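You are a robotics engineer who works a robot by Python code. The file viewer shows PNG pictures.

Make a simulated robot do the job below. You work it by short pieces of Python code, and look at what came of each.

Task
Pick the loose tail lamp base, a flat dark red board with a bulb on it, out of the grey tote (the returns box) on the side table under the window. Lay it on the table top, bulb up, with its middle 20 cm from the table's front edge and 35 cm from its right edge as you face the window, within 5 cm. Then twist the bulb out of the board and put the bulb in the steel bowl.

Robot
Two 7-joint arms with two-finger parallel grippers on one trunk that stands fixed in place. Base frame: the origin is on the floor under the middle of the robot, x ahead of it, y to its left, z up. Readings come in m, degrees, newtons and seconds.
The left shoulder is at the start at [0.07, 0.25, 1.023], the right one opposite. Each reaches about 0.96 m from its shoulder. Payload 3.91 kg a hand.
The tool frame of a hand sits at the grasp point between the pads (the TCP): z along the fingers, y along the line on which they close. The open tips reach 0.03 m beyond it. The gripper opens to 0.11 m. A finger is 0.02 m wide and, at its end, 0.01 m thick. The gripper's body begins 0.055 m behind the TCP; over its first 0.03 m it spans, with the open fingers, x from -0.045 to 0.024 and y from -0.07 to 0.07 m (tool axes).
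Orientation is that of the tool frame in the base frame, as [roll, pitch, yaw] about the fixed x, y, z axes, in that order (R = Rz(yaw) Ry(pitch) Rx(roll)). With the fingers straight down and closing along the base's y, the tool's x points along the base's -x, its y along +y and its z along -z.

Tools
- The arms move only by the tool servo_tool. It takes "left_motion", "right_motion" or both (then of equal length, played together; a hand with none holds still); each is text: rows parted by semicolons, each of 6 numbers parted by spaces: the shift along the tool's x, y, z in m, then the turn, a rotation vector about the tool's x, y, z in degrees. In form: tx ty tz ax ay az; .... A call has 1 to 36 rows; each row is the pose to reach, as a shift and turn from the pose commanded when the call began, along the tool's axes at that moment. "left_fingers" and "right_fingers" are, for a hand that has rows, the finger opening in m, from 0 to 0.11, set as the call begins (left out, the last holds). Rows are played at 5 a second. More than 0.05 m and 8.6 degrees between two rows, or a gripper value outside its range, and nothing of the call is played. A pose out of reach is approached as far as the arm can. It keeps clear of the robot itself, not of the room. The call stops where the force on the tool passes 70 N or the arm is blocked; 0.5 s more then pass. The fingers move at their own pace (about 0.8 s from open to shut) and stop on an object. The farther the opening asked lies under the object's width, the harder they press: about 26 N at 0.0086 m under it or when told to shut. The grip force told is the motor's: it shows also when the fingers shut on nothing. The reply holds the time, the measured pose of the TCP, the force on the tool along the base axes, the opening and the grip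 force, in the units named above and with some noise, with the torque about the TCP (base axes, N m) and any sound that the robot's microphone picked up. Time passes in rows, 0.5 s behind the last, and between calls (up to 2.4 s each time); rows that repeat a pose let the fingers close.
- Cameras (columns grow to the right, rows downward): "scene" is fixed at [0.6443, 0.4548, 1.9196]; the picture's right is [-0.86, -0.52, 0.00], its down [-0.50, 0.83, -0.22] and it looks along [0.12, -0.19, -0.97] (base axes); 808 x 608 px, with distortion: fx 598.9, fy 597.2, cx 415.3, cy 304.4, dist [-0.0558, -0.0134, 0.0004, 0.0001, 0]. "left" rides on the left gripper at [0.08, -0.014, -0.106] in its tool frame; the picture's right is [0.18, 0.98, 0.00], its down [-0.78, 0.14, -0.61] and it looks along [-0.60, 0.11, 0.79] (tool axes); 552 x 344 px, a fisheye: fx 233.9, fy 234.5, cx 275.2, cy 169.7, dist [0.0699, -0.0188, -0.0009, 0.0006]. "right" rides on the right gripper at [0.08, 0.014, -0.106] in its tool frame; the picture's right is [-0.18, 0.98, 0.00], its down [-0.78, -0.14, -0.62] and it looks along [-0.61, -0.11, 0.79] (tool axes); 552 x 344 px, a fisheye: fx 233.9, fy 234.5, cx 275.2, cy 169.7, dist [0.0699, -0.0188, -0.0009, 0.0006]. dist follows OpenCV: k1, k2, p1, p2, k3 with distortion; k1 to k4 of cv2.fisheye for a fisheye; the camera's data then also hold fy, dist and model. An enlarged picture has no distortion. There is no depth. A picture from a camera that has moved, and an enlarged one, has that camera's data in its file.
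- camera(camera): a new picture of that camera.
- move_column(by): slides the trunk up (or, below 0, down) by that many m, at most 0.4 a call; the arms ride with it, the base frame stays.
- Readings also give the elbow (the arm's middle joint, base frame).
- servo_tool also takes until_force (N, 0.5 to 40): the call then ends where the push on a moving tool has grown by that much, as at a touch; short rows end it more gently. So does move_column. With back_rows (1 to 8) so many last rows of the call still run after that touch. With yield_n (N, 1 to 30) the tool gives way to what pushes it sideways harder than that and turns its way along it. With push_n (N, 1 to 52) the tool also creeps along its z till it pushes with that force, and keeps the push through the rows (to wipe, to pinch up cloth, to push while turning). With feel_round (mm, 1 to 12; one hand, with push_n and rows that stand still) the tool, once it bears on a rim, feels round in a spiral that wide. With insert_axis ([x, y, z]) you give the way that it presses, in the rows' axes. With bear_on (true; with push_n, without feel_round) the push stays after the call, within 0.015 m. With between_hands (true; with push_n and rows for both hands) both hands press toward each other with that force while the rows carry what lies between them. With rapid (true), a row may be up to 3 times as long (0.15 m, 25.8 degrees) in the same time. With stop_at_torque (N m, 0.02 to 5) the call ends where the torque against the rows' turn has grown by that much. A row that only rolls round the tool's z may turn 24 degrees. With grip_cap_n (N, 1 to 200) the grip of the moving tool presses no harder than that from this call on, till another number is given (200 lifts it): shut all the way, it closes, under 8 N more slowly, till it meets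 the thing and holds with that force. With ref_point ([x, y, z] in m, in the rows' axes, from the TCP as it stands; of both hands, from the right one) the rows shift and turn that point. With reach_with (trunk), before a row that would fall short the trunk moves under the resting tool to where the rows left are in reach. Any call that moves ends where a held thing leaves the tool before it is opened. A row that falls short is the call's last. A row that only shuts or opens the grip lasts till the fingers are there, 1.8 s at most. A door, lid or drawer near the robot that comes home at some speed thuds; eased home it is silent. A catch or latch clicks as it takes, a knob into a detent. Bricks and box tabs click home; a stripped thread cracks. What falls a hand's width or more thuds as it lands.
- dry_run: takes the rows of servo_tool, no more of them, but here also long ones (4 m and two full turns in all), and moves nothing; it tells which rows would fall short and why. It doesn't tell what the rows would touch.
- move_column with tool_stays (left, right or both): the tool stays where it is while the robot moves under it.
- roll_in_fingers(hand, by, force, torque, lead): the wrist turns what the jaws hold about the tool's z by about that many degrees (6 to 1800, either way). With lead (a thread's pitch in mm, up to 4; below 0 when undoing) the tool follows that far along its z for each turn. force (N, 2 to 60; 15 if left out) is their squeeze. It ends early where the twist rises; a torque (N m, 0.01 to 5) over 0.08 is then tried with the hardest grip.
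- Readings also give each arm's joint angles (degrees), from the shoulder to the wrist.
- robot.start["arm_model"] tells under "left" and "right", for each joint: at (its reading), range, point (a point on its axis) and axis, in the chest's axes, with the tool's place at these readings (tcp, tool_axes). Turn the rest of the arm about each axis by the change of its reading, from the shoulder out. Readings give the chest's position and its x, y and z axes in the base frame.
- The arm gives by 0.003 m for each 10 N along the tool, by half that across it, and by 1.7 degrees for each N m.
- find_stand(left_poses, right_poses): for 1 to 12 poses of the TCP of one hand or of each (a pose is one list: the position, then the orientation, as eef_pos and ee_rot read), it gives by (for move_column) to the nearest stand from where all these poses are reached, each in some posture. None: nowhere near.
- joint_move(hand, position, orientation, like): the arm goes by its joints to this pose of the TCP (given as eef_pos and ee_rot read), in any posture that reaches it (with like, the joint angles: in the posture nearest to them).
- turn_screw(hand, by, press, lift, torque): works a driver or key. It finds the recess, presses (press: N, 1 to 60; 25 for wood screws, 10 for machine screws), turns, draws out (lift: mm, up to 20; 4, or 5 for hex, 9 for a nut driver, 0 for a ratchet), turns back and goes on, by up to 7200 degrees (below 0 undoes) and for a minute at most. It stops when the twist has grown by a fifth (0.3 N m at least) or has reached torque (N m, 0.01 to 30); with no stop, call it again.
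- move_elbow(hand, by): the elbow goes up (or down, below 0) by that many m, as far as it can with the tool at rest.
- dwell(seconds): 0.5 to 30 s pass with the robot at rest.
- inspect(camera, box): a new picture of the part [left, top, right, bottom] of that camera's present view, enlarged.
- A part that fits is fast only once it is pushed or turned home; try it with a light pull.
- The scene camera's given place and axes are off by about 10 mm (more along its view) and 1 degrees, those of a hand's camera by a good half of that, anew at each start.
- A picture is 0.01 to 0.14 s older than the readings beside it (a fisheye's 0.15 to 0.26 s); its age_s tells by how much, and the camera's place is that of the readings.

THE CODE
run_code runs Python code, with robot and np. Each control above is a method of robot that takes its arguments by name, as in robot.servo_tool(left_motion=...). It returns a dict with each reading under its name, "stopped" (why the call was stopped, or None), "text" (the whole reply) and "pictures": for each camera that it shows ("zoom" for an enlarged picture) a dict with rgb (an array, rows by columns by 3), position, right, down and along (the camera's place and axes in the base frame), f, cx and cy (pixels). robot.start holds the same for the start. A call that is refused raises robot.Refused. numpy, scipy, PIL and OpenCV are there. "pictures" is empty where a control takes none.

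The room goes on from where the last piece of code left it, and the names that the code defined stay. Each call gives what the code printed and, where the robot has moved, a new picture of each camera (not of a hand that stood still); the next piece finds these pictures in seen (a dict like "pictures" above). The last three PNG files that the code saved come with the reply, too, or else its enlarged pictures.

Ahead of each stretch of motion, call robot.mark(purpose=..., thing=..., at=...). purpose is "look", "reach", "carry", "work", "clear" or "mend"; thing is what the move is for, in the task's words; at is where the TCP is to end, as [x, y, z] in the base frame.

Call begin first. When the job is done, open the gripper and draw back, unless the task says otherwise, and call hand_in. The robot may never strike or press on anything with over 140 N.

Request:
begin()

```text
The code runs in /workdir/runs/start0.
time: 0.0
left_eef_pos: [0.4855, 0.452, 1.0167]
left_ee_rot: [-180.0, 0.0, 180.0]
left_force: [0.3, -0.1, -0.4]
left_moment: [0.01, 0.01, 0.02]
left_grip_width: 0.1098
left_gripper_force: 0.0
left_joint angles: [-15.2, 119.1, 23.9, 106.3, 118.6, -87.9, 25.8]
left_elbow: [0.1398, 0.5937, 1.2097]
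right_eef_pos: [0.5778, -0.0054, 1.0157]
right_ee_rot: [-179.9, -0.1, 180.0]
right_force: [-0.8, 0.3, 0.3]
right_moment: [0.03, 0.0, 0.0]
right_grip_width: 0.11
right_gripper_force: 0.1
right_joint angles: [106.3, 16.5, -84.6, 86.3, -74.9, 100.7, -108.1]
right_elbow: [0.4432, -0.3449, 1.1329]
trunk travel left (down, up): [-0.458, 0.482]
chest position: [0.0041, 0.0009, 1.0229]
chest axes: [[1.0, 0.0, -0.0036], [0.0, 1.0, -0.0015], [0.0036, 0.0015, 1.0]]
at 0 s; pictures: scene, right, left
```

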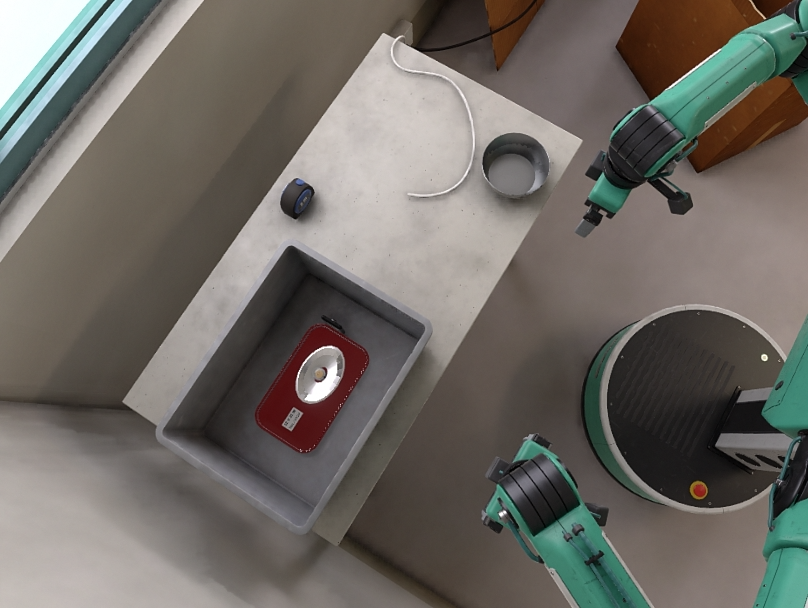

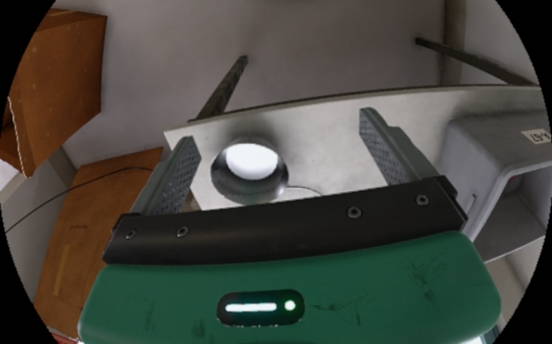

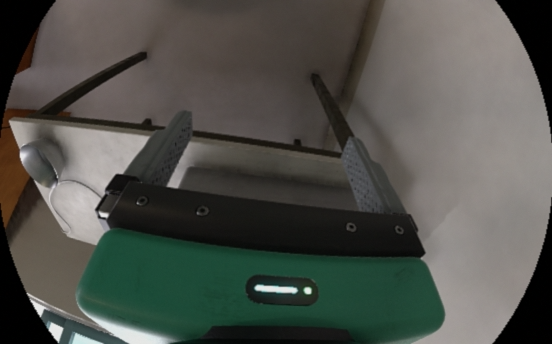

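```python
import cv2, json
from PIL import Image
S=robot.start
print(S.keys())
for k,p in S['pictures'].items():
    print(k,{a:b for a,b in p.items() if a!='rgb'})
print(S['arm_model'])
r=robot.inspect(camera='scene',box=[230,290,400,470])
z1=r['pictures']['zoom']
print({a:b for a,b in z1.items() if a!='rgb'}, z1['rgb'].shape)
r=robot.inspect(camera='scene',box=[120,220,460,560])
z2=r['pictures']['zoom']
r=robot.inspect(camera='scene',box=[260,10,600,280])
z3=r['pictures']['zoom']
```

```text
dict_keys(['stopped', 'text', 'time', 'left_eef_pos', 'left_ee_rot', 'left_force', 'left_moment', 'left_grip_width', 'left_gripper_force', 'left_joint angles', 'left_elbow', 'right_eef_pos', 'right_ee_rot', 'right_force', 'right_moment', 'right_grip_width', 'right_gripper_force', 'right_joint angles', 'right_elbow', 'trunk travel left (down, up)', 'chest position', 'chest axes', 'pictures', 'arm_model'])
scene {'position': array([0.6443, 0.4548, 1.9196]), 'right': array([-0.856 , -0.5169,  0.    ]), 'down': array([-0.5039,  0.8346, -0.2225]), 'along': array([ 0.115 , -0.1905, -0.9749]), 'f': 598.9, 'cx': 415.3, 'cy': 304.4, 'fy': 597.2, 'dist': array([-0.0558, -0.0134,  0.0004,  0.0001,  0.    ]), 'model': 'radial', 'age_s': 0.079}
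right {'position': array([0.4972, 0.0108, 1.1222]), 'right': array([ 0.1786,  0.984 , -0.001 ]), 'down': array([ 0.7755, -0.1401,  0.6156]), 'along': array([ 0.6056, -0.1108, -0.788 ]), 'f': 233.9, 'cx': 275.2, 'cy': 169.7, 'fy': 234.5, 'dist': array([ 0.0699, -0.0188, -0.0009,  0.0006]), 'model': 'fisheye', 'age_s': 0.215}
left {'position': array([0.4051, 0.4372, 1.1211]), 'right': array([-1.797e-01,  9.837e-01, -8.000e-04]), 'down': array([0.7752, 0.1421, 0.6155]), 'along': array([ 0.6056,  0.11  , -0.7881]), 'f': 233.9, 'cx': 275.2, 'cy': 169.7, 'fy': 234.5, 'dist': array([ 0.0699, -0.0188, -0.0009,  0.0006]), 'model': 'fisheye', 'age_s': 0.224}
{'left': {'at': [-15.17, 119.14, 23.88, 106.32, 118.57, -87.92, 25.83], 'range': [[-66.0, 170.0], [-23.0, 147.0], [-147.0, 147.0], [2.0, 144.0], [-164.0, 164.0], [-115.0, 115.0], [-172.0, 172.0]], 'point': [[0.0663, 0.1729, 0.0008], [0.0663, 0.2485, 0.0009], [0.0814, 0.3532, 0.0575], [0.1361, 0.5936, 0.1917], [0.2506, 0.5578, 0.1976], [0.4771, 0.4485, 0.1897], [0.4774, 0.4486, 0.1347]], 'axis': [[0.0, -1.0, -0.0015], [0.9661, 0.0004, -0.2582], [-0.1257, -0.8728, -0.4717], [0.1849, 0.4465, -0.8755], [-0.9001, 0.4345, 0.0315], [-0.4349, -0.9005, -0.0049], [-0.0064, -0.0023, 1.0]], 'slides': [False, False, False, False, False, False, False], 'tcp': [0.4783, 0.449, -0.0003], 'tool_axes': [[-1.0, -0.0008, -0.0064], [-0.0008, 1.0, 0.0023], [0.0064, 0.0023, -1.0]]}, 'right': {'at': [106.28, 16.52, -84.58, 86.3, -74.95, 100.71, -108.06], 'range': [[-66.0, 170.0], [-23.0, 147.0], [-147.0, 147.0], [2.0, 144.0], [-164.0, 164.0], [-115.0, 115.0], [-172.0, 172.0]], 'point': [[0.0663, -0.1759, 0.0003], [0.0663, -0.2515, 0.0002], [0.1767, -0.2857, 0.0328], [0.439, -0.3464, 0.1123], [0.4929, -0.2427, 0.14], [0.5693, -0.0078, 0.1876], [0.5696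, -0.0077, 0.1326]], 'axis': [[0.0, -1.0, -0.0015], [0.2838, 0.0014, -0.9589], [0.9193, -0.2848, 0.2717], [-0.3083, -0.092, 0.9468], [0.3036, 0.9338, 0.1895], [-0.9507, 0.3101, -0.0052], [0.0061, 0.002, -1.0]], 'slides': [False, False, False, False, False, False, False], 'tcp': [0.5705, -0.0074, -0.0024], 'tool_axes': [[-1.0, 0.0001, -0.0061], [0.0001, 1.0, 0.002], [0.0061, 0.002, -1.0]]}}
{'position': array([0.6443, 0.4548, 1.9196]), 'right': array([-0.856 , -0.5169,  0.    ]), 'down': array([-0.5039,  0.8346, -0.2225]), 'along': array([ 0.115 , -0.1905, -0.9749]), 'f': 2001.7, 'cx': 742.3, 'cy': 48.6, 'age_s': 0.079} (609, 808, 3)
at 0 s; pictures: 002_zoom.png, 003_zoom.png, 004_zoom.png
```

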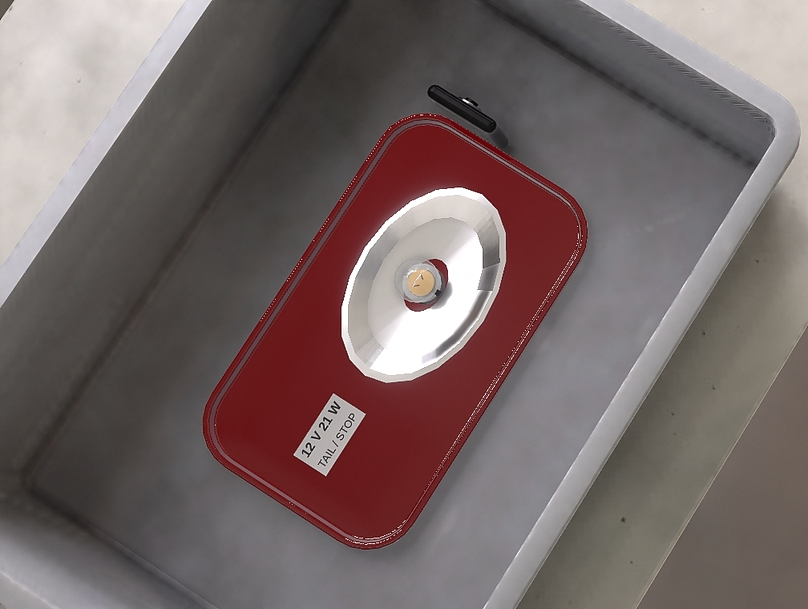

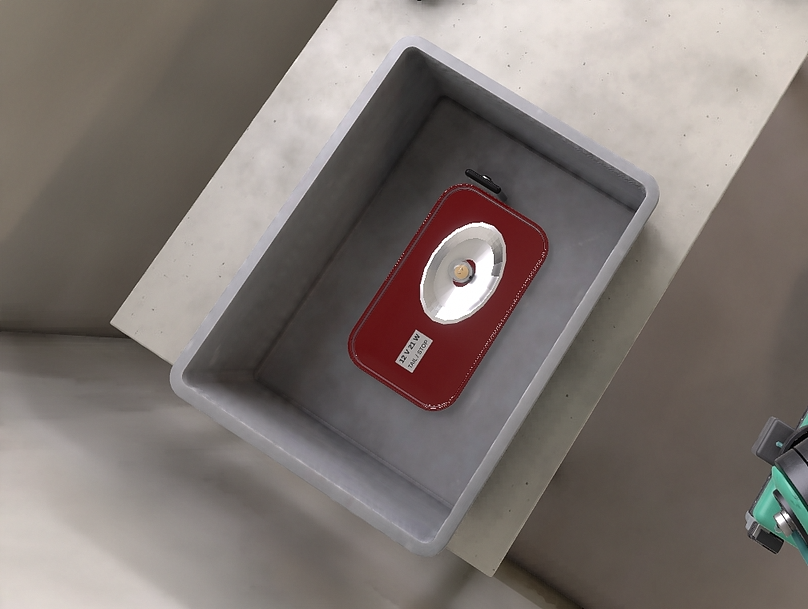

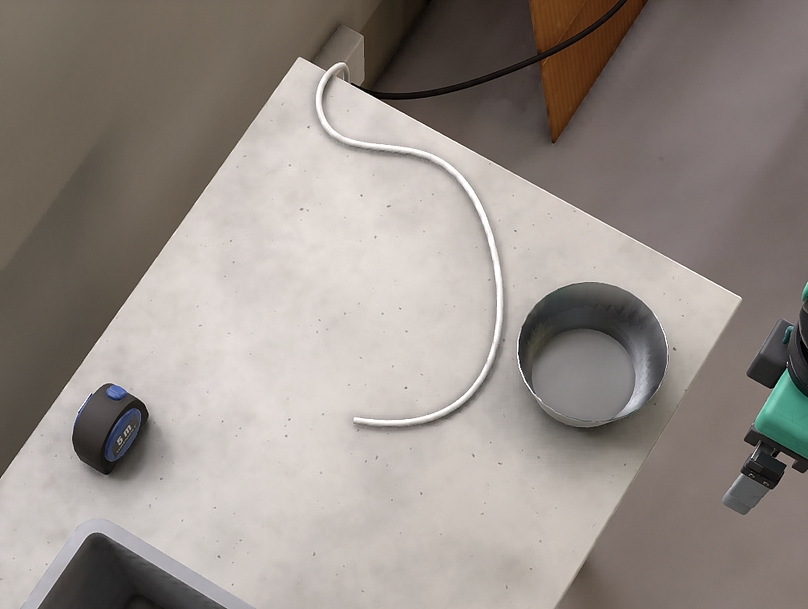

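```python
def save(p,name,scale=1):
    im=Image.fromarray(p['rgb'] if isinstance(p,dict) else p)
    if scale!=1: im=im.resize((int(im.width*scale),int(im.height*scale)),Image.LANCZOS)
    im.save(name)
r=robot.inspect(camera='scene',box=[285,335,365,415]); z4=r['pictures']['zoom']
r=robot.inspect(camera='scene',box=[300,295,380,355]); z5=r['pictures']['zoom']
r=robot.inspect(camera='right',box=[380,60,552,240]); z6=r['pictures']['zoom']
print({a:b for a,b in z4.items() if a!='rgb'})
```

```text
{'position': array([0.6443, 0.4548, 1.9196]), 'right': array([-0.856 , -0.5169,  0.    ]), 'down': array([-0.5039,  0.8346, -0.2225]), 'along': array([ 0.115 , -0.1905, -0.9749]), 'f': 4521.8, 'cx': 1088.0, 'cy': -232.1, 'age_s': 0.079}
at 0 s; pictures: 005_zoom.png, 006_zoom.png, 007_zoom.png
```

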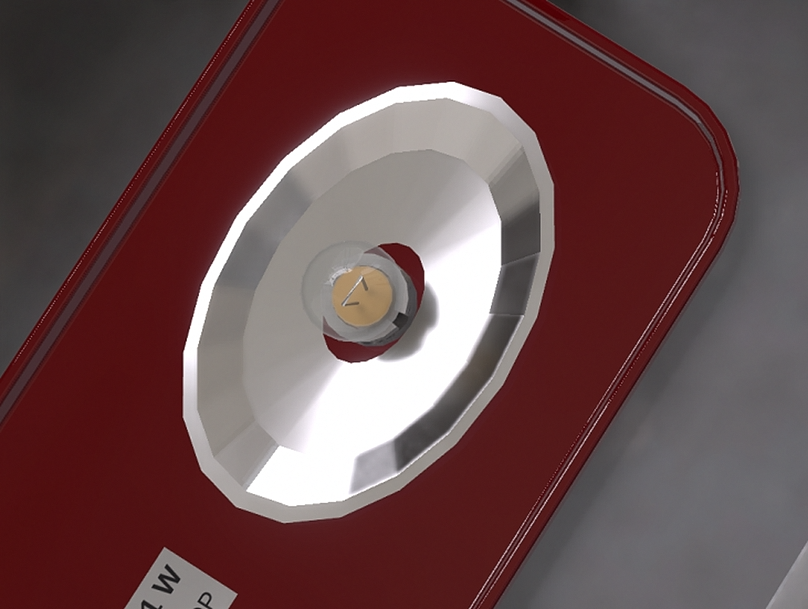

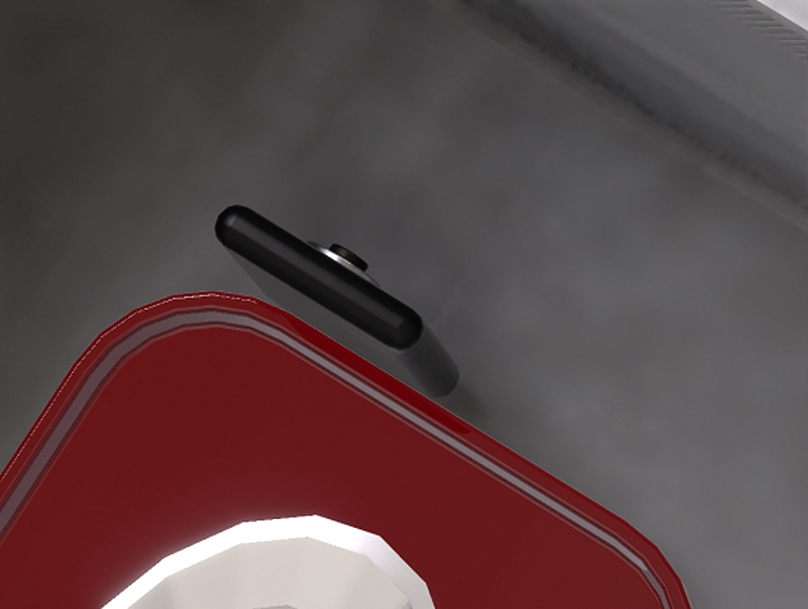

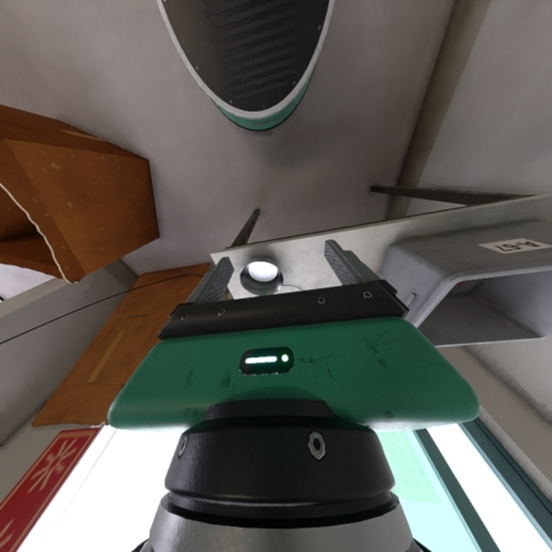

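```python
def ray(p,uv):
    u,v=uv
    fx=p['f']; fy=p.get('fy',fx)
    K=np.array([[fx,0,p['cx']],[0,fy,p['cy']],[0,0,1.]])
    pt=np.array([[[u,v]]],float)
    m=p.get('model')
    if m=='fisheye': x,y=cv2.fisheye.undistortPoints(pt,K,np.array(p['dist'],float))[0,0]
    elif m=='radial': x,y=cv2.undistortPoints(pt,K,np.array(p['dist'],float))[0,0]
    else: x,y=(u-p['cx'])/fx,(v-p['cy'])/fy
    d=x*np.array(p['right'])+y*np.array(p['down'])+np.array(p['along'])
    return np.array(p['position']),d/np.linalg.norm(d)
def onz(p,uv,z):
    o,d=ray(p,uv); return o+d*(z-o[2])/d[2]
def tri(*obs):
    A=np.zeros((3,3));b=np.zeros(3);R=[]
    for p,uv in obs:
        o,d=ray(p,uv);M=np.eye(3)-np.outer(d,d);A+=M;b+=M@o;R.append((o,M))
    X=np.linalg.solve(A,b)
    return X,[float(np.linalg.norm(M@(X-o))) for o,M in R]
def proj(p,X):
    X=np.atleast_2d(np.array(X,float))-p['position']
    C=np.stack([X@p['right'],X@p['down'],X@p['along']],1)
    fx=p['f']; fy=p.get('fy',fx)
    K=np.array([[fx,0,p['cx']],[0,fy,p['cy']],[0,0,1.]])
    m=p.get('model')
    if m=='fisheye': return cv2.fisheye.projectPoints(C[None],np.zeros(3),np.zeros(3),K,np.array(p['dist'],float))[0][0]
    d=np.array(p['dist'],float) if m=='radial' else np.zeros(5)
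    return cv2.projectPoints(C,np.zeros(3),np.zeros(3),K,d)[0][:,0]
np.set_printoptions(precision=4,suppress=True)
P=S['pictures'];sc0=P['scene'];R0=P['right'];L0=P['left']
print('front right',tri((sc0,(582,141)),(R0,(164,131)),(L0,(10,120))))
print('front right',tri((sc0,(582,141)),(R0,(164,131))))
save(R0,'r.png',2.5);save(L0,'l.png',2.5);save(sc0,'s.png',2)
```

```text
front right (array([ 0.6642, -0.2634,  0.7314]), [0.015742932367790376, 0.01489907891841953, 0.0016900751030539376])
front right (array([ 0.6632, -0.2629,  0.7328]), [0.015300841746031751, 0.015300841746031723])
at 0 s; pictures: r.png, l.png, s.png
```

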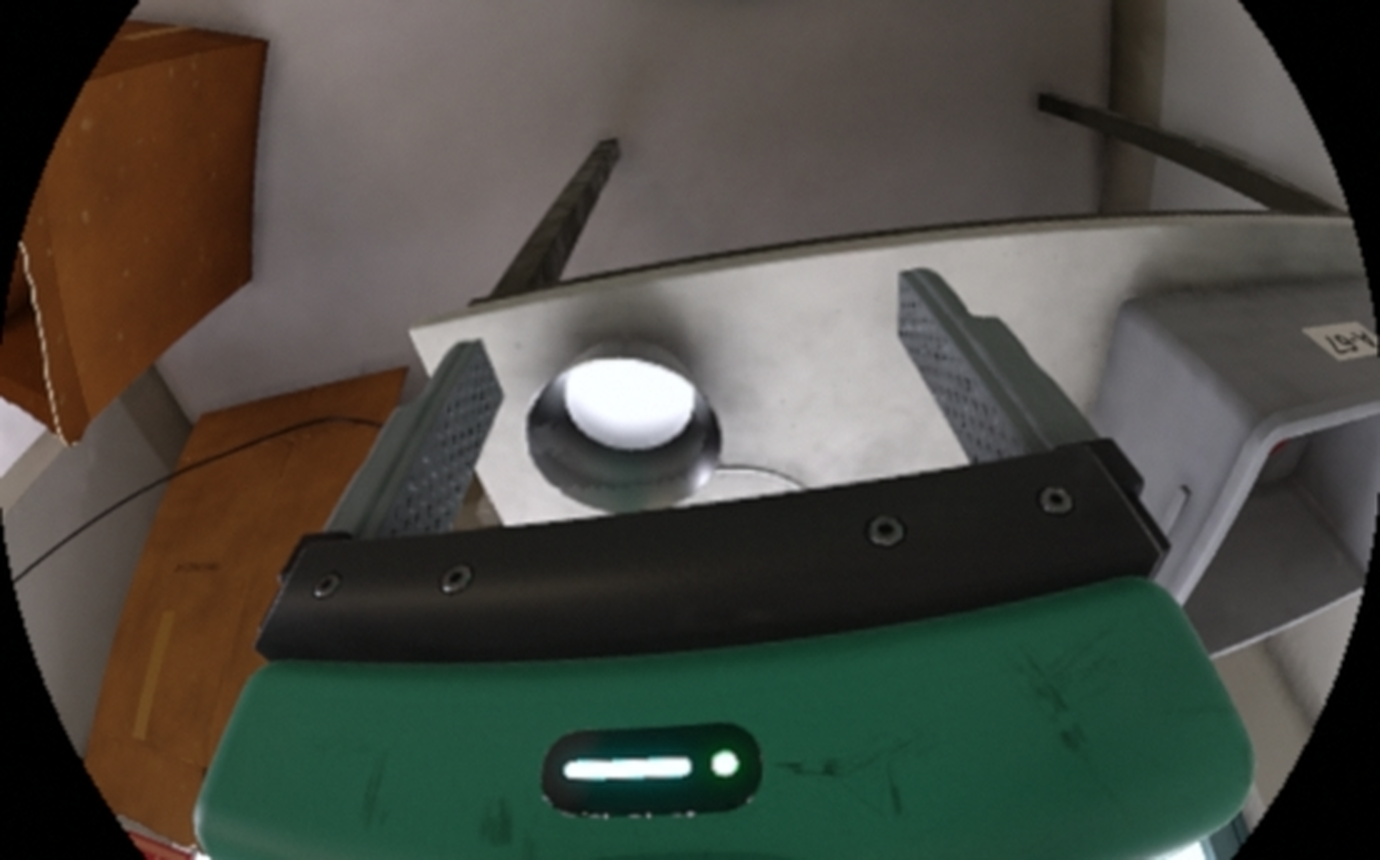

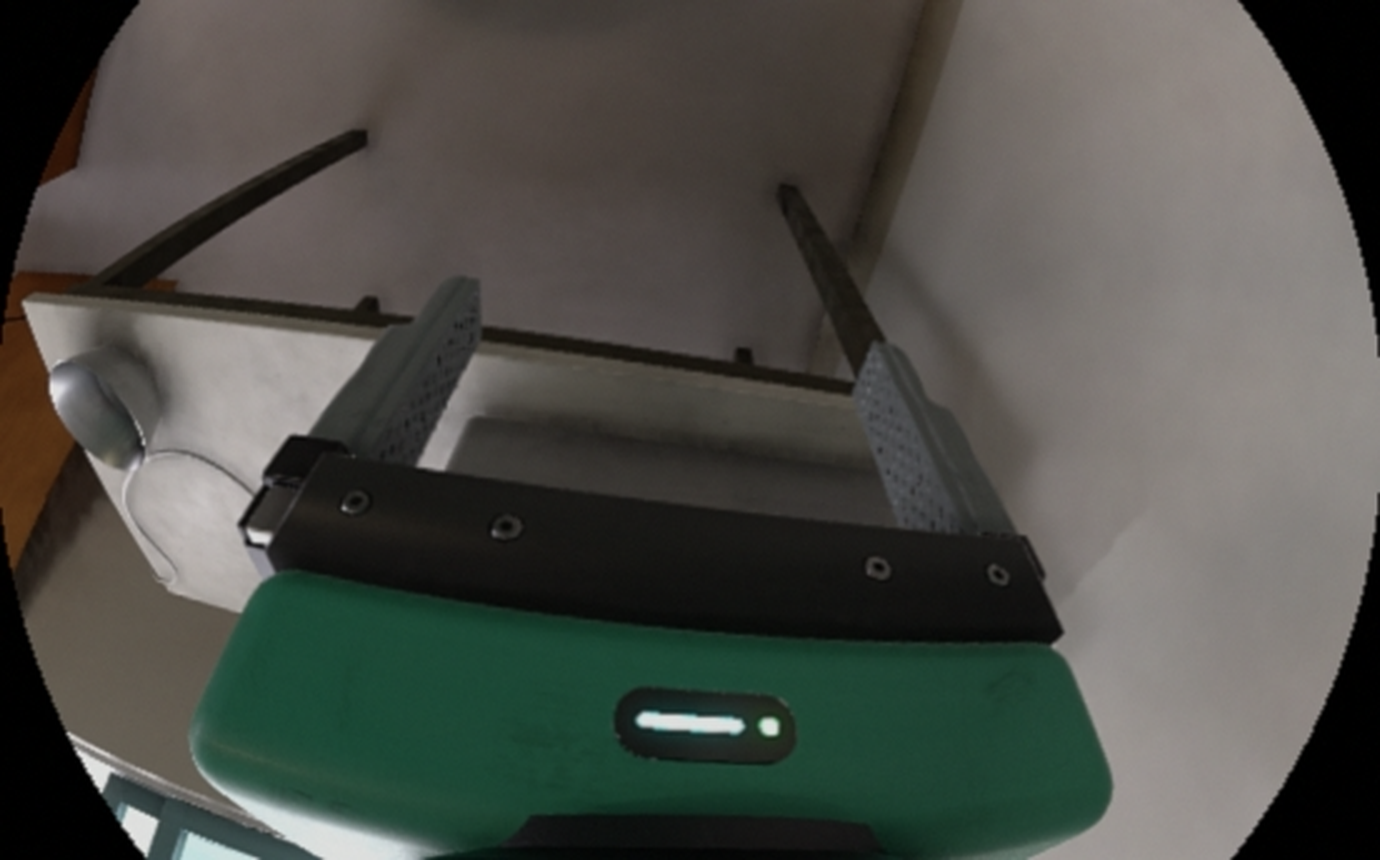

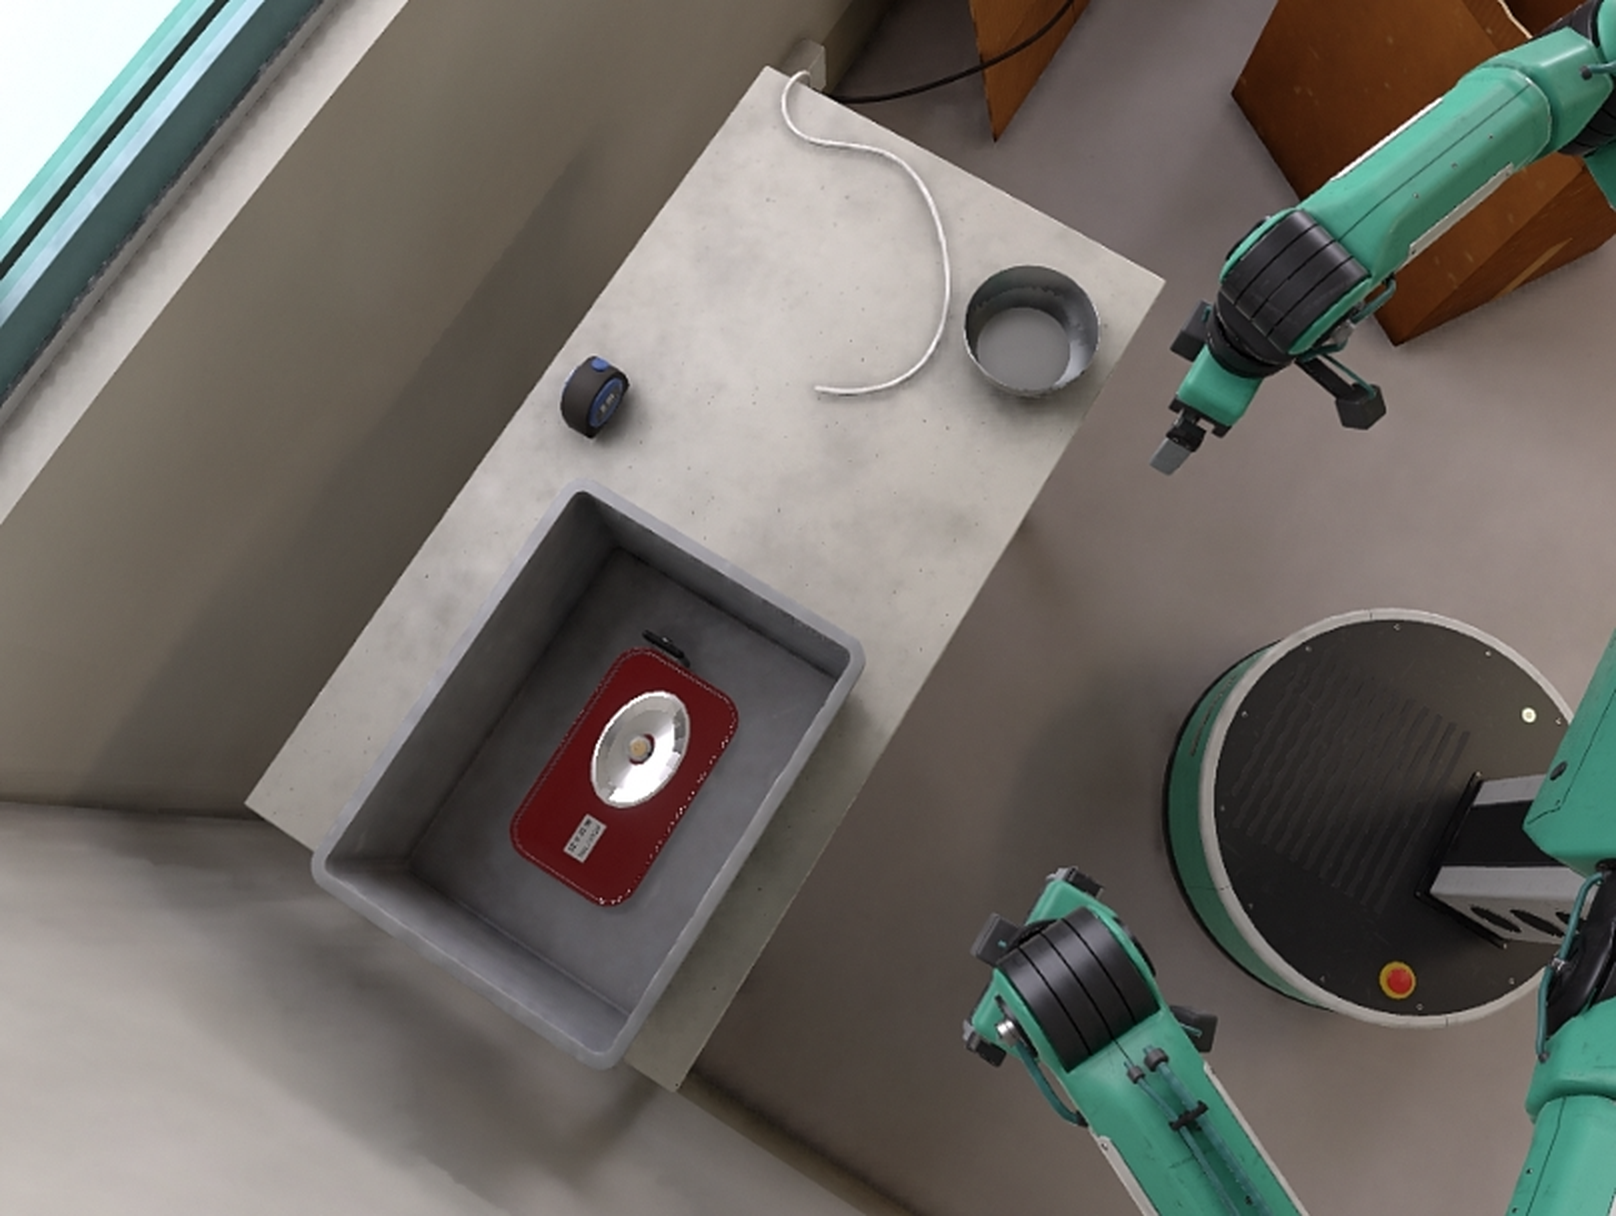

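```python
for zt in (0.70,0.73,0.76):
    print(zt)
    C={n:onz(sc0,uv,zt) for n,uv in dict(FR=(582.5,140.5),BR=(383.5,33),BL=(122.5,401.5),FL=(338.5,545.5)).items()}
    print(C)
    print(np.linalg.norm(C['FR']-C['BR']),np.linalg.norm(C['FL']-C['BL']),np.linalg.norm(C['FR']-C['FL']),np.linalg.norm(C['BR']-C['BL']))
print('hands',tri((R0,(164,132)),(L0,(10,121))))
print('leg R',tri((R0,(610/2.5,143/2.5)),(L0,(363/2.5,135/2.5))))
print('leg L',tri((R0,(1042/2.5,100/2.5)),(L0,(787/2.5,186/2.5))))
print('fingers', proj(sc0,[[0.5778,-0.0054+0.06,1.0157-0.03],[0.5778,-0.0054-0.06,1.0157-0.03],R0['position'],L0['position']]))
print(proj(R0,[[0.5778+dx,-0.0054+s*0.055,1.0157-0.03] for s in(1,-1) for dx in (-.01,.01)])*2.5)
print(proj(L0,[[0.4855+dx,0.452+s*0.055,1.0167-0.03] for s in(1,-1) for dx in (-.01,.01)])*2.5)
print('tote rim FR',tri((sc0,(430,327)),(R0,(1262/2.5,425/2.5))))
r=robot.inspect(camera='scene',box=[560,140,700,250]); z7=r['pictures']['zoom']
r=robot.inspect(camera='scene',box=[470,420,630,560]); z8=r['pictures']['zoom']
r=robot.inspect(camera='right',box=[440,100,545,230]); z6=r['pictures']['zoom']
```

```text
0.7
{'FR': array([ 0.6622, -0.3029,  0.7   ]), 'BR': array([ 1.1939, -0.3099,  0.7   ]), 'BL': array([1.1955, 0.701 , 0.7   ]), 'FL': array([0.6677, 0.703 , 0.7   ])}
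0.5316782435903042 0.5278462269428776 1.0059457641358112 1.0109638762401596
0.73
{'FR': array([ 0.6618, -0.2843,  0.73  ]), 'BR': array([ 1.1803, -0.2911,  0.73  ]), 'BL': array([1.1819, 0.695 , 0.73  ]), 'FL': array([0.6671, 0.6969, 0.73  ])}
0.5185999004386896 0.5148621446140104 0.9812012799409324 0.9860959553749538
0.76
{'FR': array([ 0.6613, -0.2656,  0.76  ]), 'BR': array([ 1.1668, -0.2723,  0.76  ]), 'BL': array([1.1684, 0.6889, 0.76  ]), 'FL': array([0.6665, 0.6908, 0.76  ])}
0.5055215572870752 0.5018780622851434 0.9564567957460535 0.9612280345097484
hands (array([ 0.6578, -0.2364,  0.7468]), [0.0006387781121706409, 0.0006387781121704833])
leg R (array([ 0.6786, -0.1744, -0.0127]), [0.004913714863646613, 0.00491371486364702])
leg L (array([ 0.6795,  0.6821, -0.012 ]), [0.014456865108632552, 0.014456865108632302])
fingers [[575.9155 248.1351]
 [608.445  190.4372]
 [664.301  221.3065]
 [582.9566 526.0713]]
[[883.0334 290.9566]
 [882.8136 355.4205]
 [483.8379 355.3109]
 [508.1516 411.5211]]
[[890.5979 358.2661]
 [865.9408 414.9895]
 [486.2691 292.772 ]
 [486.9049 357.782 ]]
tote rim FR (array([0.7071, 0.291 , 0.9404]), [0.013563581561150497, 0.01356358156115056])
at 0 s; pictures: 008_zoom.png, 009_zoom.png, 010_zoom.png
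```

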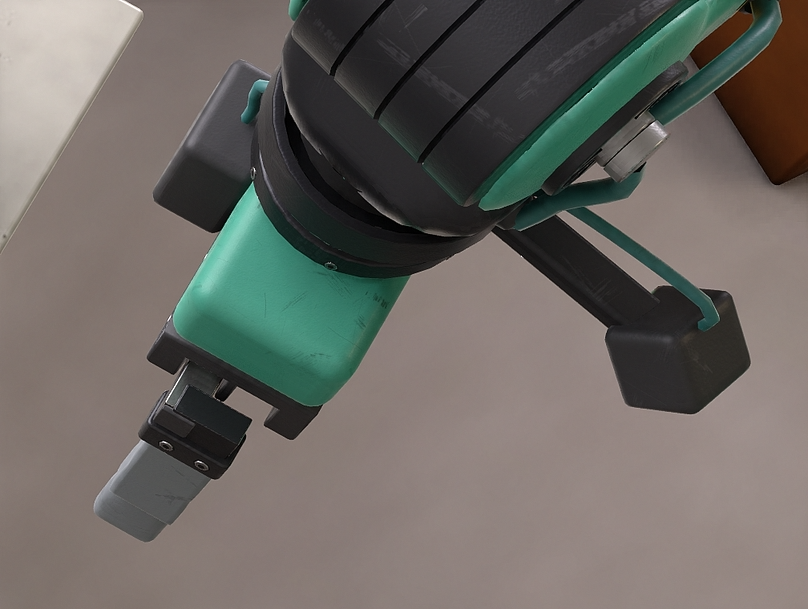

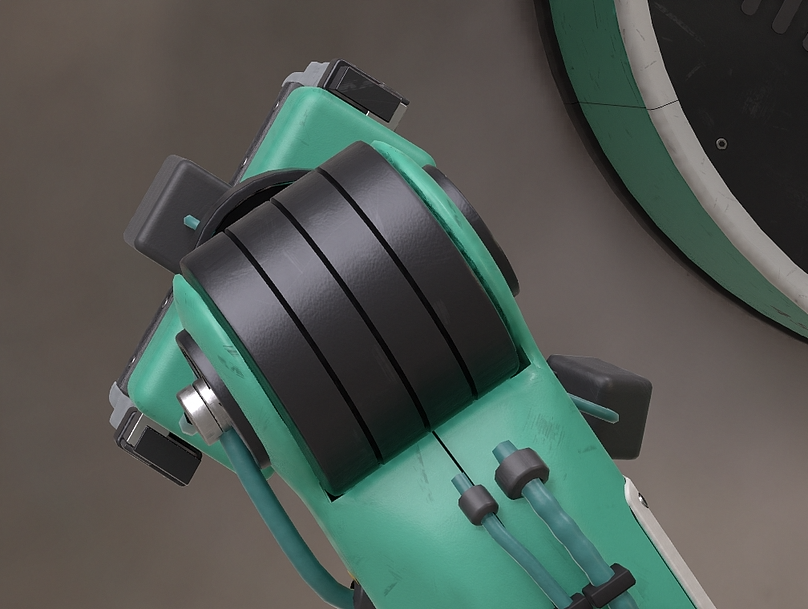

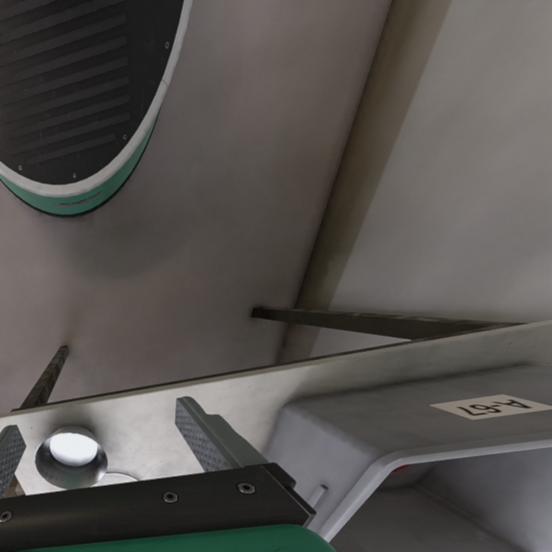

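```python
from scipy.spatial.transform import Rotation as Rot, Slerp
from scipy.optimize import least_squares
def RM(rpy): return Rot.from_euler('xyz',rpy,degrees=True).as_matrix()
def adj(p,c):
    # c: shift (3) and turn (3) in the camera's own axes
    q=dict(p);A=np.stack([p['right'],p['down'],p['along']],1)
    q['position']=np.array(p['position'])+A@c[:3]
    B=A@Rot.from_rotvec(c[3:]).as_matrix()
    q['right'],q['down'],q['along']=B.T
    return q
pr=np.array(S['right_eef_pos']);pl=np.array(S['left_eef_pos'])
tips=np.array([[dx,s*0.055,-0.03] for s in(1,-1) for dx in (-.01,.01)])
def res(v):
    cs,cl,cr=v[:6],v[6:12],v[12:18];X=v[18:].reshape(-1,3)
    s,l,r_=adj(sc0,cs),adj(L0,cl),adj(R0,cr)
    o=[cs[:3]/np.array([.007,.007,.012]),cs[3:]/0.012,cl[:3]/.004,cl[3:]/.007,cr[:3]/.004,cr[3:]/.007]
    o.append((proj(r_,pr+tips)-np.array([[901,272],[898,335],[481,341],[502,395]])/2.5).ravel()/2)
    o.append((proj(l,pl+tips)-np.array([[878,343],[853,398],[480,278],[481,342]])/2.5).ravel()/2)
    o.append((proj(adj(z7,cs),pr+[0,.064,-.029])[0]-[122,528])/6)
    o.append((proj(adj(z8,cs),pl+[0.008,0,.03])[0]-[211,241])/12)
    o+= [proj(s,X[0])[0]-[582.5,140.5],proj(r_,X[0])[0]-[163.6,132],proj(l,X[0])[0]-[9.5,120.5]]
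    o+= [(proj(s,X[1])[0]-[430,327])/2,(proj(r_,X[1])[0]-[1262/2.5,425/2.5])/2]
    o+= [proj(s,X[2])[0]-[383.5,33],(proj(l,X[2])[0]-[168/2.5,591/2.5])/1.5]
    o+= [proj(s,X[3])[0]-[122.5,401.5],proj(s,X[4])[0]-[338.5,545.5]]
    o.append((X[[2,3,4],2]-X[0,2])/.0005)
    o.append((X[0]+X[3]-X[2]-X[4])[:2]/.002)
    o+= [(proj(r_,X[5])[0]-[610/2.5,143/2.5])/2,(proj(l,X[5])[0]-[363/2.5,135/2.5])/2,[X[5,2]/.002]]
    o+= [(proj(r_,X[6])[0]-[1042/2.5,100/2.5])/2,(proj(l,X[6])[0]-[787/2.5,186/2.5])/2,[X[6,2]/.002]]
    return np.concatenate(o)
X0=np.array([[.66,-.24,.745],[.707,.3,.94],[1.17,-.25,.745],[1.17,.72,.745],[.66,.72,.745],[.68,-.17,0],[.68,.68,0]])
sol=least_squares(res,np.r_[np.zeros(18),X0.ravel()])
v=sol.x;cs,cl,cr=v[:6],v[6:12],v[12:18];print(cs,cl,cr,sol.cost);print(v[18:].reshape(-1,3))
zt=v[20];s=adj(sc0,cs);Z1=adj(z1,cs);Z2=adj(z2,cs);Z3=adj(z3,cs);Z4=adj(z4,cs);Z5=adj(z5,cs)
zr=v[23]
print('rim outer',[onz(Z2,uv,zr) for uv in [(408,31),(666,186),(433,561),(164,386)]])
print('rim inner',[onz(Z2,uv,zr) for uv in [(411,43),(650,188),(431,545),(179,383)]])
print('floor',[onz(Z2,uv,zt+.005) for uv in [(443,96),(256,376)]])
print('board',[onz(Z1,uv,zt+.02) for uv in [(375,143),(207,405),(583,260),(405,532),(450,119),(570,191),(220,468),(345,543)]])
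print('bulb',onz(Z4,(353,293),zt+.06),'socket',onz(Z4,(374,302),zt+.02))
print('tab top',onz(Z5,(220,218),zt+.055),onz(Z5,(418,338),zt+.055))
print('refl',[onz(Z4,uv,zt+.04) for uv in [(503,98),(236,505),(243,207),(497,392)]])
print('cable',[onz(Z3,uv,zt) for uv in [(354,421),(420,420),(470,395),(498,320)]])
print('bowl',onz(Z3,(583,376),zt),onz(Z3,(593,354),zt+.06),onz(Z3,(517,350),zt+.06))
print('tape',onz(Z3,(110,430),zt+.03))
```

```text
[-0.0006  0.0085  0.0014 -0.0189 -0.0043 -0.0118] [ 0.0032  0.0037 -0.0023 -0.0058 -0.0022 -0.0016] [-0.0018  0.0044  0.0068  0.0041  0.0012 -0.0018] 10.949194315795646
[[ 0.6566 -0.23    0.7583]
 [ 0.7097  0.3075  0.927 ]
 [ 1.1552 -0.2279  0.7583]
 [ 1.1504  0.7214  0.7584]
 [ 0.6509  0.7188  0.7583]
 [ 0.6822 -0.1719 -0.    ]
 [ 0.6818  0.6777 -0.0001]]
rim outer [array([1.001 , 0.3008, 0.927 ]), array([0.7022, 0.2989, 0.927 ]), array([0.7019, 0.6994, 0.927 ]), array([0.999 , 0.7041, 0.927 ])]
rim inner [array([0.9915, 0.3095, 0.927 ]), array([0.7142, 0.3087, 0.927 ]), array([0.711 , 0.6891, 0.927 ]), array([0.9889, 0.6946, 0.927 ])]
floor [array([0.9829, 0.3172, 0.7633]), array([0.9802, 0.6832, 0.7633])]
board [array([0.9178, 0.4199, 0.7783]), array([0.9148, 0.5928, 0.7783]), array([0.7797, 0.4134, 0.7783]), array([0.782 , 0.5918, 0.7783]), array([0.8889, 0.3855, 0.7783]), array([0.8074, 0.3841, 0.7783]), array([0.8888, 0.6173, 0.7783]), array([0.8069, 0.6142, 0.7783])]
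bulb [0.8458 0.4727 0.8183] socket [0.8476 0.4722 0.7783]
tab top [0.9006 0.3798 0.8133] [0.8569 0.3793 0.8133]
refl [array([0.8447, 0.4129, 0.7983]), array([0.8452, 0.531 , 0.7983]), array([0.8845, 0.4696, 0.7983]), array([0.806 , 0.4744, 0.7983])]
cable [array([0.9048, 0.0697, 0.7583]), array([0.8529, 0.0364, 0.7583]), array([ 0.826 , -0.0096,  0.7583]), array([ 0.8425, -0.0889,  0.7583])]
bowl [ 0.7454 -0.0821  0.7583] [ 0.7429 -0.0769  0.8183] [ 0.8027 -0.0443  0.8183]
tape [1.082  0.2043 0.7883]
at 0 s; pictures: none, as the robot has not moved
```

```python
from scipy.interpolate import PchipInterpolator, CubicSpline
RD=np.diag([-1.,1.,-1.])
def Rz(a): return Rot.from_euler('z',a,degrees=True).as_matrix()
def Ry(a): return Rot.from_euler('y',a,degrees=True).as_matrix()
def Rx(a): return Rot.from_euler('x',a,degrees=True).as_matrix()
def ori(tilt=0,az=0,yaw=None):
    # fingers lean by tilt toward azimuth az; yaw = turn of the closing line about the vertical
    if yaw is None: yaw=az
    return Rz(az)@Ry(-tilt)@Rz(yaw-az)@RD
def rpy(R): return Rot.from_matrix(R).as_euler('xyz',degrees=True)
cmd={h:(np.array(S[h+'_eef_pos']),RM(S[h+'_ee_rot'])) for h in('left','right')}
last=S
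def meas(h,r=None):
    r=r or last
    return np.array(r[h+'_eef_pos']),RM(r[h+'_ee_rot'])
def rows(h,poses):
    p0,R0_=cmd[h];o=[]
    for p,R in poses:
        o.append(' '.join('%.5f'%x for x in np.r_[R0_.T@(np.array(p)-p0),Rot.from_matrix(R0_.T@R).as_rotvec(degrees=True)]))
    return '; '.join(o)
def path(h,wps,n=None,step=0.035,ang=6.5,start=None):
    W=[start or cmd[h]]+[(np.array(p,float),R) for p,R in wps]
    Pp=np.array([w[0] for w in W]);Rs=Rot.from_matrix([w[1] for w in W])
    d=np.maximum(np.linalg.norm(np.diff(Pp,axis=0),axis=1)/step,np.degrees((Rs[:-1].inv()*Rs[1:]).magnitude())/ang)
    t=np.r_[0,np.cumsum(np.maximum(d,1e-3))]
    if n is None: n=int(np.ceil(t[-1]))+2
    w=np.minimum(1,np.minimum(np.arange(n)+1,n-np.arange(n))/3.);u=np.minimum(np.cumsum(w)/w.sum()*t[-1],t[-1])
    f=PchipInterpolator(t,Pp);sl=Slerp(t,Rs)
    return [(f(x),sl(x).as_matrix()) for x in u]
def show(r,hs=('left','right')):
    print('t',r.get('time'),'stopped',r['stopped'],'chest',r.get('chest position'))
    for h in hs: print(h,r[h+'_eef_pos'],r[h+'_ee_rot'],'F',r[h+'_force'],'M',r[h+'_moment'],'w',r[h+'_grip_width'],r[h+'_gripper_force'],'q',r[h+'_joint angles'],'el',r[h+'_elbow'])
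    known=('left_','right_','time','trunk','chest')
    for l in r['text'].splitlines():
        if not l.startswith(known): print('  >',l)
def go(left=None,right=None,**kw):
    global last
    a={}
    if left is not None: a['left_motion']=rows('left',left)
    if right is not None: a['right_motion']=rows('right',right)
    r=robot.servo_tool(**a,**kw);last=r
    hs=[]
    for h,ps in(('left',left),('right',right)):
        if ps is not None:
            hs.append(h)
            cmd[h]=meas(h,r) if (r['stopped'] or 'push_n' in kw or 'yield_n' in kw) else (np.array(ps[-1][0],float),ps[-1][1])
    show(r,hs);return r
def dry(left=None,right=None):
    a={}
    if left is not None: a['left_motion']=rows('left',left)
    if right is not None: a['right_motion']=rows('right',right)
    r=robot.dry_run(**a);print(r['text']);return r
for t in (0,10,15,20):
    print('tilt',t); dry(left=[([0.77,0.45,1.0],ori(15,10)),([0.847,0.472,0.82],ori(t,16))])
for t in (15,20,30):
    print('tab tilt',t); dry(left=[([0.77,0.45,1.0],ori(15,10)),([0.879,0.379,0.81],ori(t,0))])
```

```text
tilt 0
left hand would fall short: row 2 (row 2: joint 1, 2 at its end (1 is at the shoulder); short by 0.134 m and 11.0 degrees; no clear posture reaches the last pose from here; it does with the tool turned by [8.0, -29.0, 0.0] degrees about the base axes; with reach_with the robot looks for a place from which the rows are in reach)
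tilt 10
left hand would fall short: row 2 (row 2: joint 1, 2 at its end (1 is at the shoulder); short by 0.114 m and 5.0 degrees; no clear posture reaches the last pose from here; it does with the tool turned by [26.0, -15.0, 4.0] degrees about the base axes; with reach_with the robot looks for a place from which the rows are in reach)
tilt 15
left hand would fall short: row 2 (row 2: joint 1, 2 at its end (1 is at the shoulder); short by 0.1 m and 4.0 degrees; another posture of the arm reaches the last pose; with reach_with the robot looks for a place from which the rows are in reach)
tilt 20
left hand would fall short: row 2 (row 2: joint 1, 2 at its end (1 is at the shoulder); short by 0.087 m and 3.0 degrees; another posture of the arm reaches the last pose; with reach_with the robot looks for a place from which the rows are in reach)
tab tilt 15
left hand would fall short: row 2 (row 2: joint 1, 2 at its end (1 is at the shoulder); short by 0.15 m and 7.0 degrees; another posture of the arm reaches the last pose; with reach_with the robot looks for a place from which the rows are in reach)
tab tilt 20
left hand would fall short: row 2 (row 2: joint 1, 2 at its end (1 is at the shoulder); short by 0.14 m and 6.0 degrees; another posture of the arm reaches the last pose; with reach_with the robot looks for a place from which the rows are in reach)
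tab tilt 30
left hand would fall short: row 2 (row 2: joint 1, 2 at its end (1 is at the shoulder); short by 0.113 m and 8.0 degrees; another posture of the arm reaches the last pose; with reach_with the robot looks for a place from which the rows are in reach)
at 0 s; pictures: scene
```

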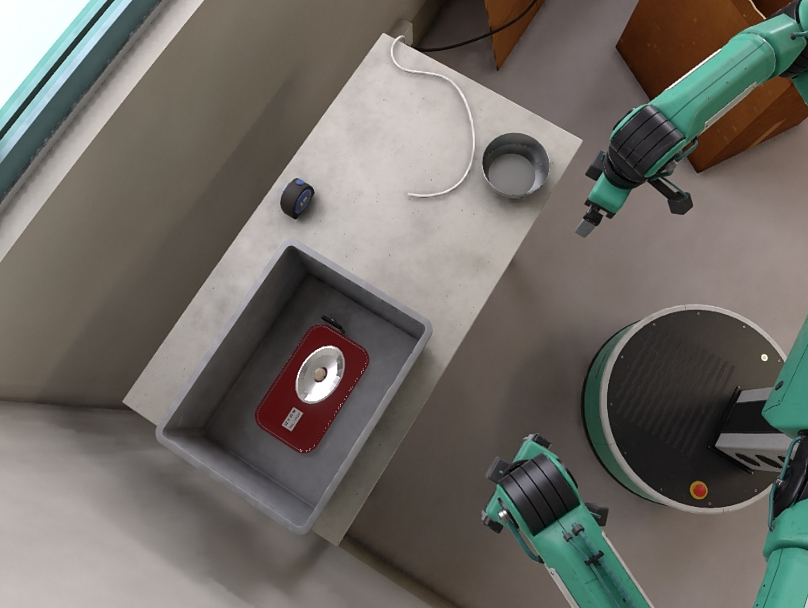

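```python
AM=S['arm_model']
def fk(h,q,chest=None):
    m=AM[h];R=np.eye(3);t=np.zeros(3);pts=[]
    for i in range(7):
        a=np.array(m['axis'][i]);a=a/np.linalg.norm(a);p=np.array(m['point'][i])
        pts.append(R@p+t)
        Ri=cv2.Rodrigues(a*np.radians(q[i]-m['at'][i]))[0]
        t=t+R@(p-Ri@p);R=R@Ri
    C=np.array(S['chest axes']).T;c=np.array(last['chest position'] if chest is None else [0.0041,0.0009,chest])
    return C@(R@np.array(m['tcp'])+t)+c, C@R@np.array(m['tool_axes']).T, np.array(pts)@C.T+c
for h in('left','right'): print(fk(h,S[h+'_joint angles'])[:2])
def ik(h,p,R,q0,chest=None,w=1e-5):
    rg=np.array(AM[h]['range']);q0=np.array(q0,float)
    def f(q):
        a,B,_=fk(h,q,chest)
        return np.r_[a-p,0.2*cv2.Rodrigues(B@R.T)[0].ravel(),w*(q-q0)]
    s_=least_squares(f,np.clip(q0,rg[:,0]+2.1,rg[:,1]-2.1),bounds=(rg[:,0]+2,rg[:,1]-2))
    return s_.x,np.linalg.norm(s_.fun[:6])
for p,R in [([0.77,0.45,1.0],ori(15,10)),([0.847,0.472,0.82],ori(20,16)),([0.879,0.379,0.81],ori(25,0)),([0.83,0.14,0.82],ori(10,-8)),([0.745,-0.08,0.80],ori(0,-20))]:
    print(p)
    for q0 in ([90,30,-90,40,90,90,0],[90,30,90,40,90,-90,0],[90,30,90,40,-90,90,0],[90,30,-90,40,-90,-90,0],[70,20,0,40,0,90,0],[70,20,0,40,0,-90,0],S['left_joint angles']):
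        q,e=ik('left',np.array(p),R,q0);print('  ',q.round(0),round(e,4),fk('left',q)[2][3])
```

```text
(array([0.4825, 0.4499, 1.02  ]), array([[-1.    , -0.0006,  0.0028],
       [-0.0006,  1.    , -0.0006],
       [-0.0028, -0.0006, -1.    ]]))
(array([ 0.5744, -0.0063,  1.0185]), array([[-1.    , -0.001 ,  0.002 ],
       [-0.001 ,  1.    ,  0.0005],
       [-0.002 ,  0.0005, -1.    ]]))
[0.77, 0.45, 1.0]
   [ 121.   39. -128.   56.  114.  -75.   20.] 0.0 [0.3538 0.4866 1.1774]
   [  78.   29.  -24.   56.   35. -113.   10.] 0.0 [0.4191 0.4389 0.9694]
   [ 121.   -5.  127.   56. -127.  -70.  -29.] 0.0 [0.4208 0.2273 1.2159]
   [  78.   29.  -24.   56.   35. -113.   10.] 0.0 [0.4191 0.4389 0.9694]
   [  96.   42.  -74.   56. -104.   96. -158.] 0.0 [0.3771 0.504  1.0618]
   [  78.   29.  -24.   56.   35. -113.   10.] 0.0 [0.4191 0.4389 0.9694]
   [-55. 145.  39.  56. 125. -71.  18.] 0.0 [0.3526 0.4686 1.2041]
[0.847, 0.472, 0.82]
   [  97.   32. -118.   37.  107.  -61.   20.] 0.0 [0.4182 0.4456 1.0538]
   [ 70.  16.   2.  37.   3. -87.   1.] 0.0 [0.4375 0.3606 0.9081]
   [  97.    1.  120.   37. -112.  -60.  -19.] 0.0 [0.4684 0.2715 1.0623]
   [ 70.  15.   6.  37.  -0. -87.  -0.] 0.0 [0.4392 0.3545 0.908 ]
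   [  86.   34.  -82.   37. -103.   71. -160.] 0.0 [0.4139 0.454  0.9997]
   [ 70.  18.  -3.  37.   9. -87.   3.] 0.0 [0.4346 0.3708 0.9093]
   [-64. 145.  28.  62. 124. -38.  27.] 0.0542 [0.3775 0.4711 1.1533]
[0.879, 0.379, 0.81]
   [  95.   27. -116.   38.  107.  -54.   10.] 0.0 [0.4351 0.4133 1.0452]
   [ 68.  11.  -2.  38.   9. -82.  -8.] 0.0 [0.4422 0.3261 0.8957]
   [  98.   -5.  126.   38. -110.  -54.  -33.] 0.0 [0.4684 0.2322 1.0641]
   [ 68.  12.  -4.  38.  12. -82.  -7.] 0.0 [0.4414 0.3311 0.8964]
   [ 70.  19. -27.  38.  33. -79.   1.] 0.0 [0.435  0.3715 0.9113]
   [ 68.  14. -10.  38.  17. -81.  -5.] 0.0 [0.4396 0.3418 0.8985]
   [-64. 145.  33.  70. 117. -29.  22.] 0.081 [0.3779 0.4699 1.1545]
[0.83, 0.14, 0.82]
   [  98.    9. -119.   41.  113.  -69.   20.] 0.0 [0.4653 0.2963 1.0707]
   [  69.   -5.  -11.   41.    8. -100.    3.] 0.0 [0.4492 0.2115 0.899 ]
   [ 73. -21.  38.  41. -41. -95. -14.] 0.0 [0.4363 0.1175 0.9278]
   [ 70.  -0. -24.  41.  22. -99.   8.] 0.0 [0.4534 0.239  0.9066]
   [  88.   12.  -87.   41.  -97.   81. -158.] 0.0 [0.4659 0.3105 1.0082]
   [  69.   -5.  -12.   41.    9. -100.    4.] 0.0 [0.4495 0.2135 0.8993]
   [-64. 145.  50.  87. 106. -38.  36.] 0.1441 [0.3784 0.4663 1.159 ]
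[0.745, -0.08, 0.8]
   [  94.  -12. -113.   32.  112.  -81.   21.] 0.0 [0.4575 0.1483 1.0405]
   [  71.  -21.  -22.   32.   15. -103.   10.] 0.0 [0.4277 0.099  0.9225]
   [  71.  -21.  -22.   32.   15. -103.   10.] 0.0 [0.4277 0.0991 0.9225]
   [  71.  -21.  -22.   32.   15. -103.   10.] 0.0 [0.4278 0.0993 0.9225]
   [  87.  -11.  -91.   32.  -91.   88. -157.] 0.0 [0.4593 0.1557 1.0052]
   [  72.  -20.  -28.   32.   21. -103.   12.] 0.0 [0.4316 0.1069 0.9253]
   [-64. 145.  57. 104. 104. -35.  41.] 0.247 [0.3783 0.4651 1.1611]
at 0 s; pictures: none, as the robot has not moved
```

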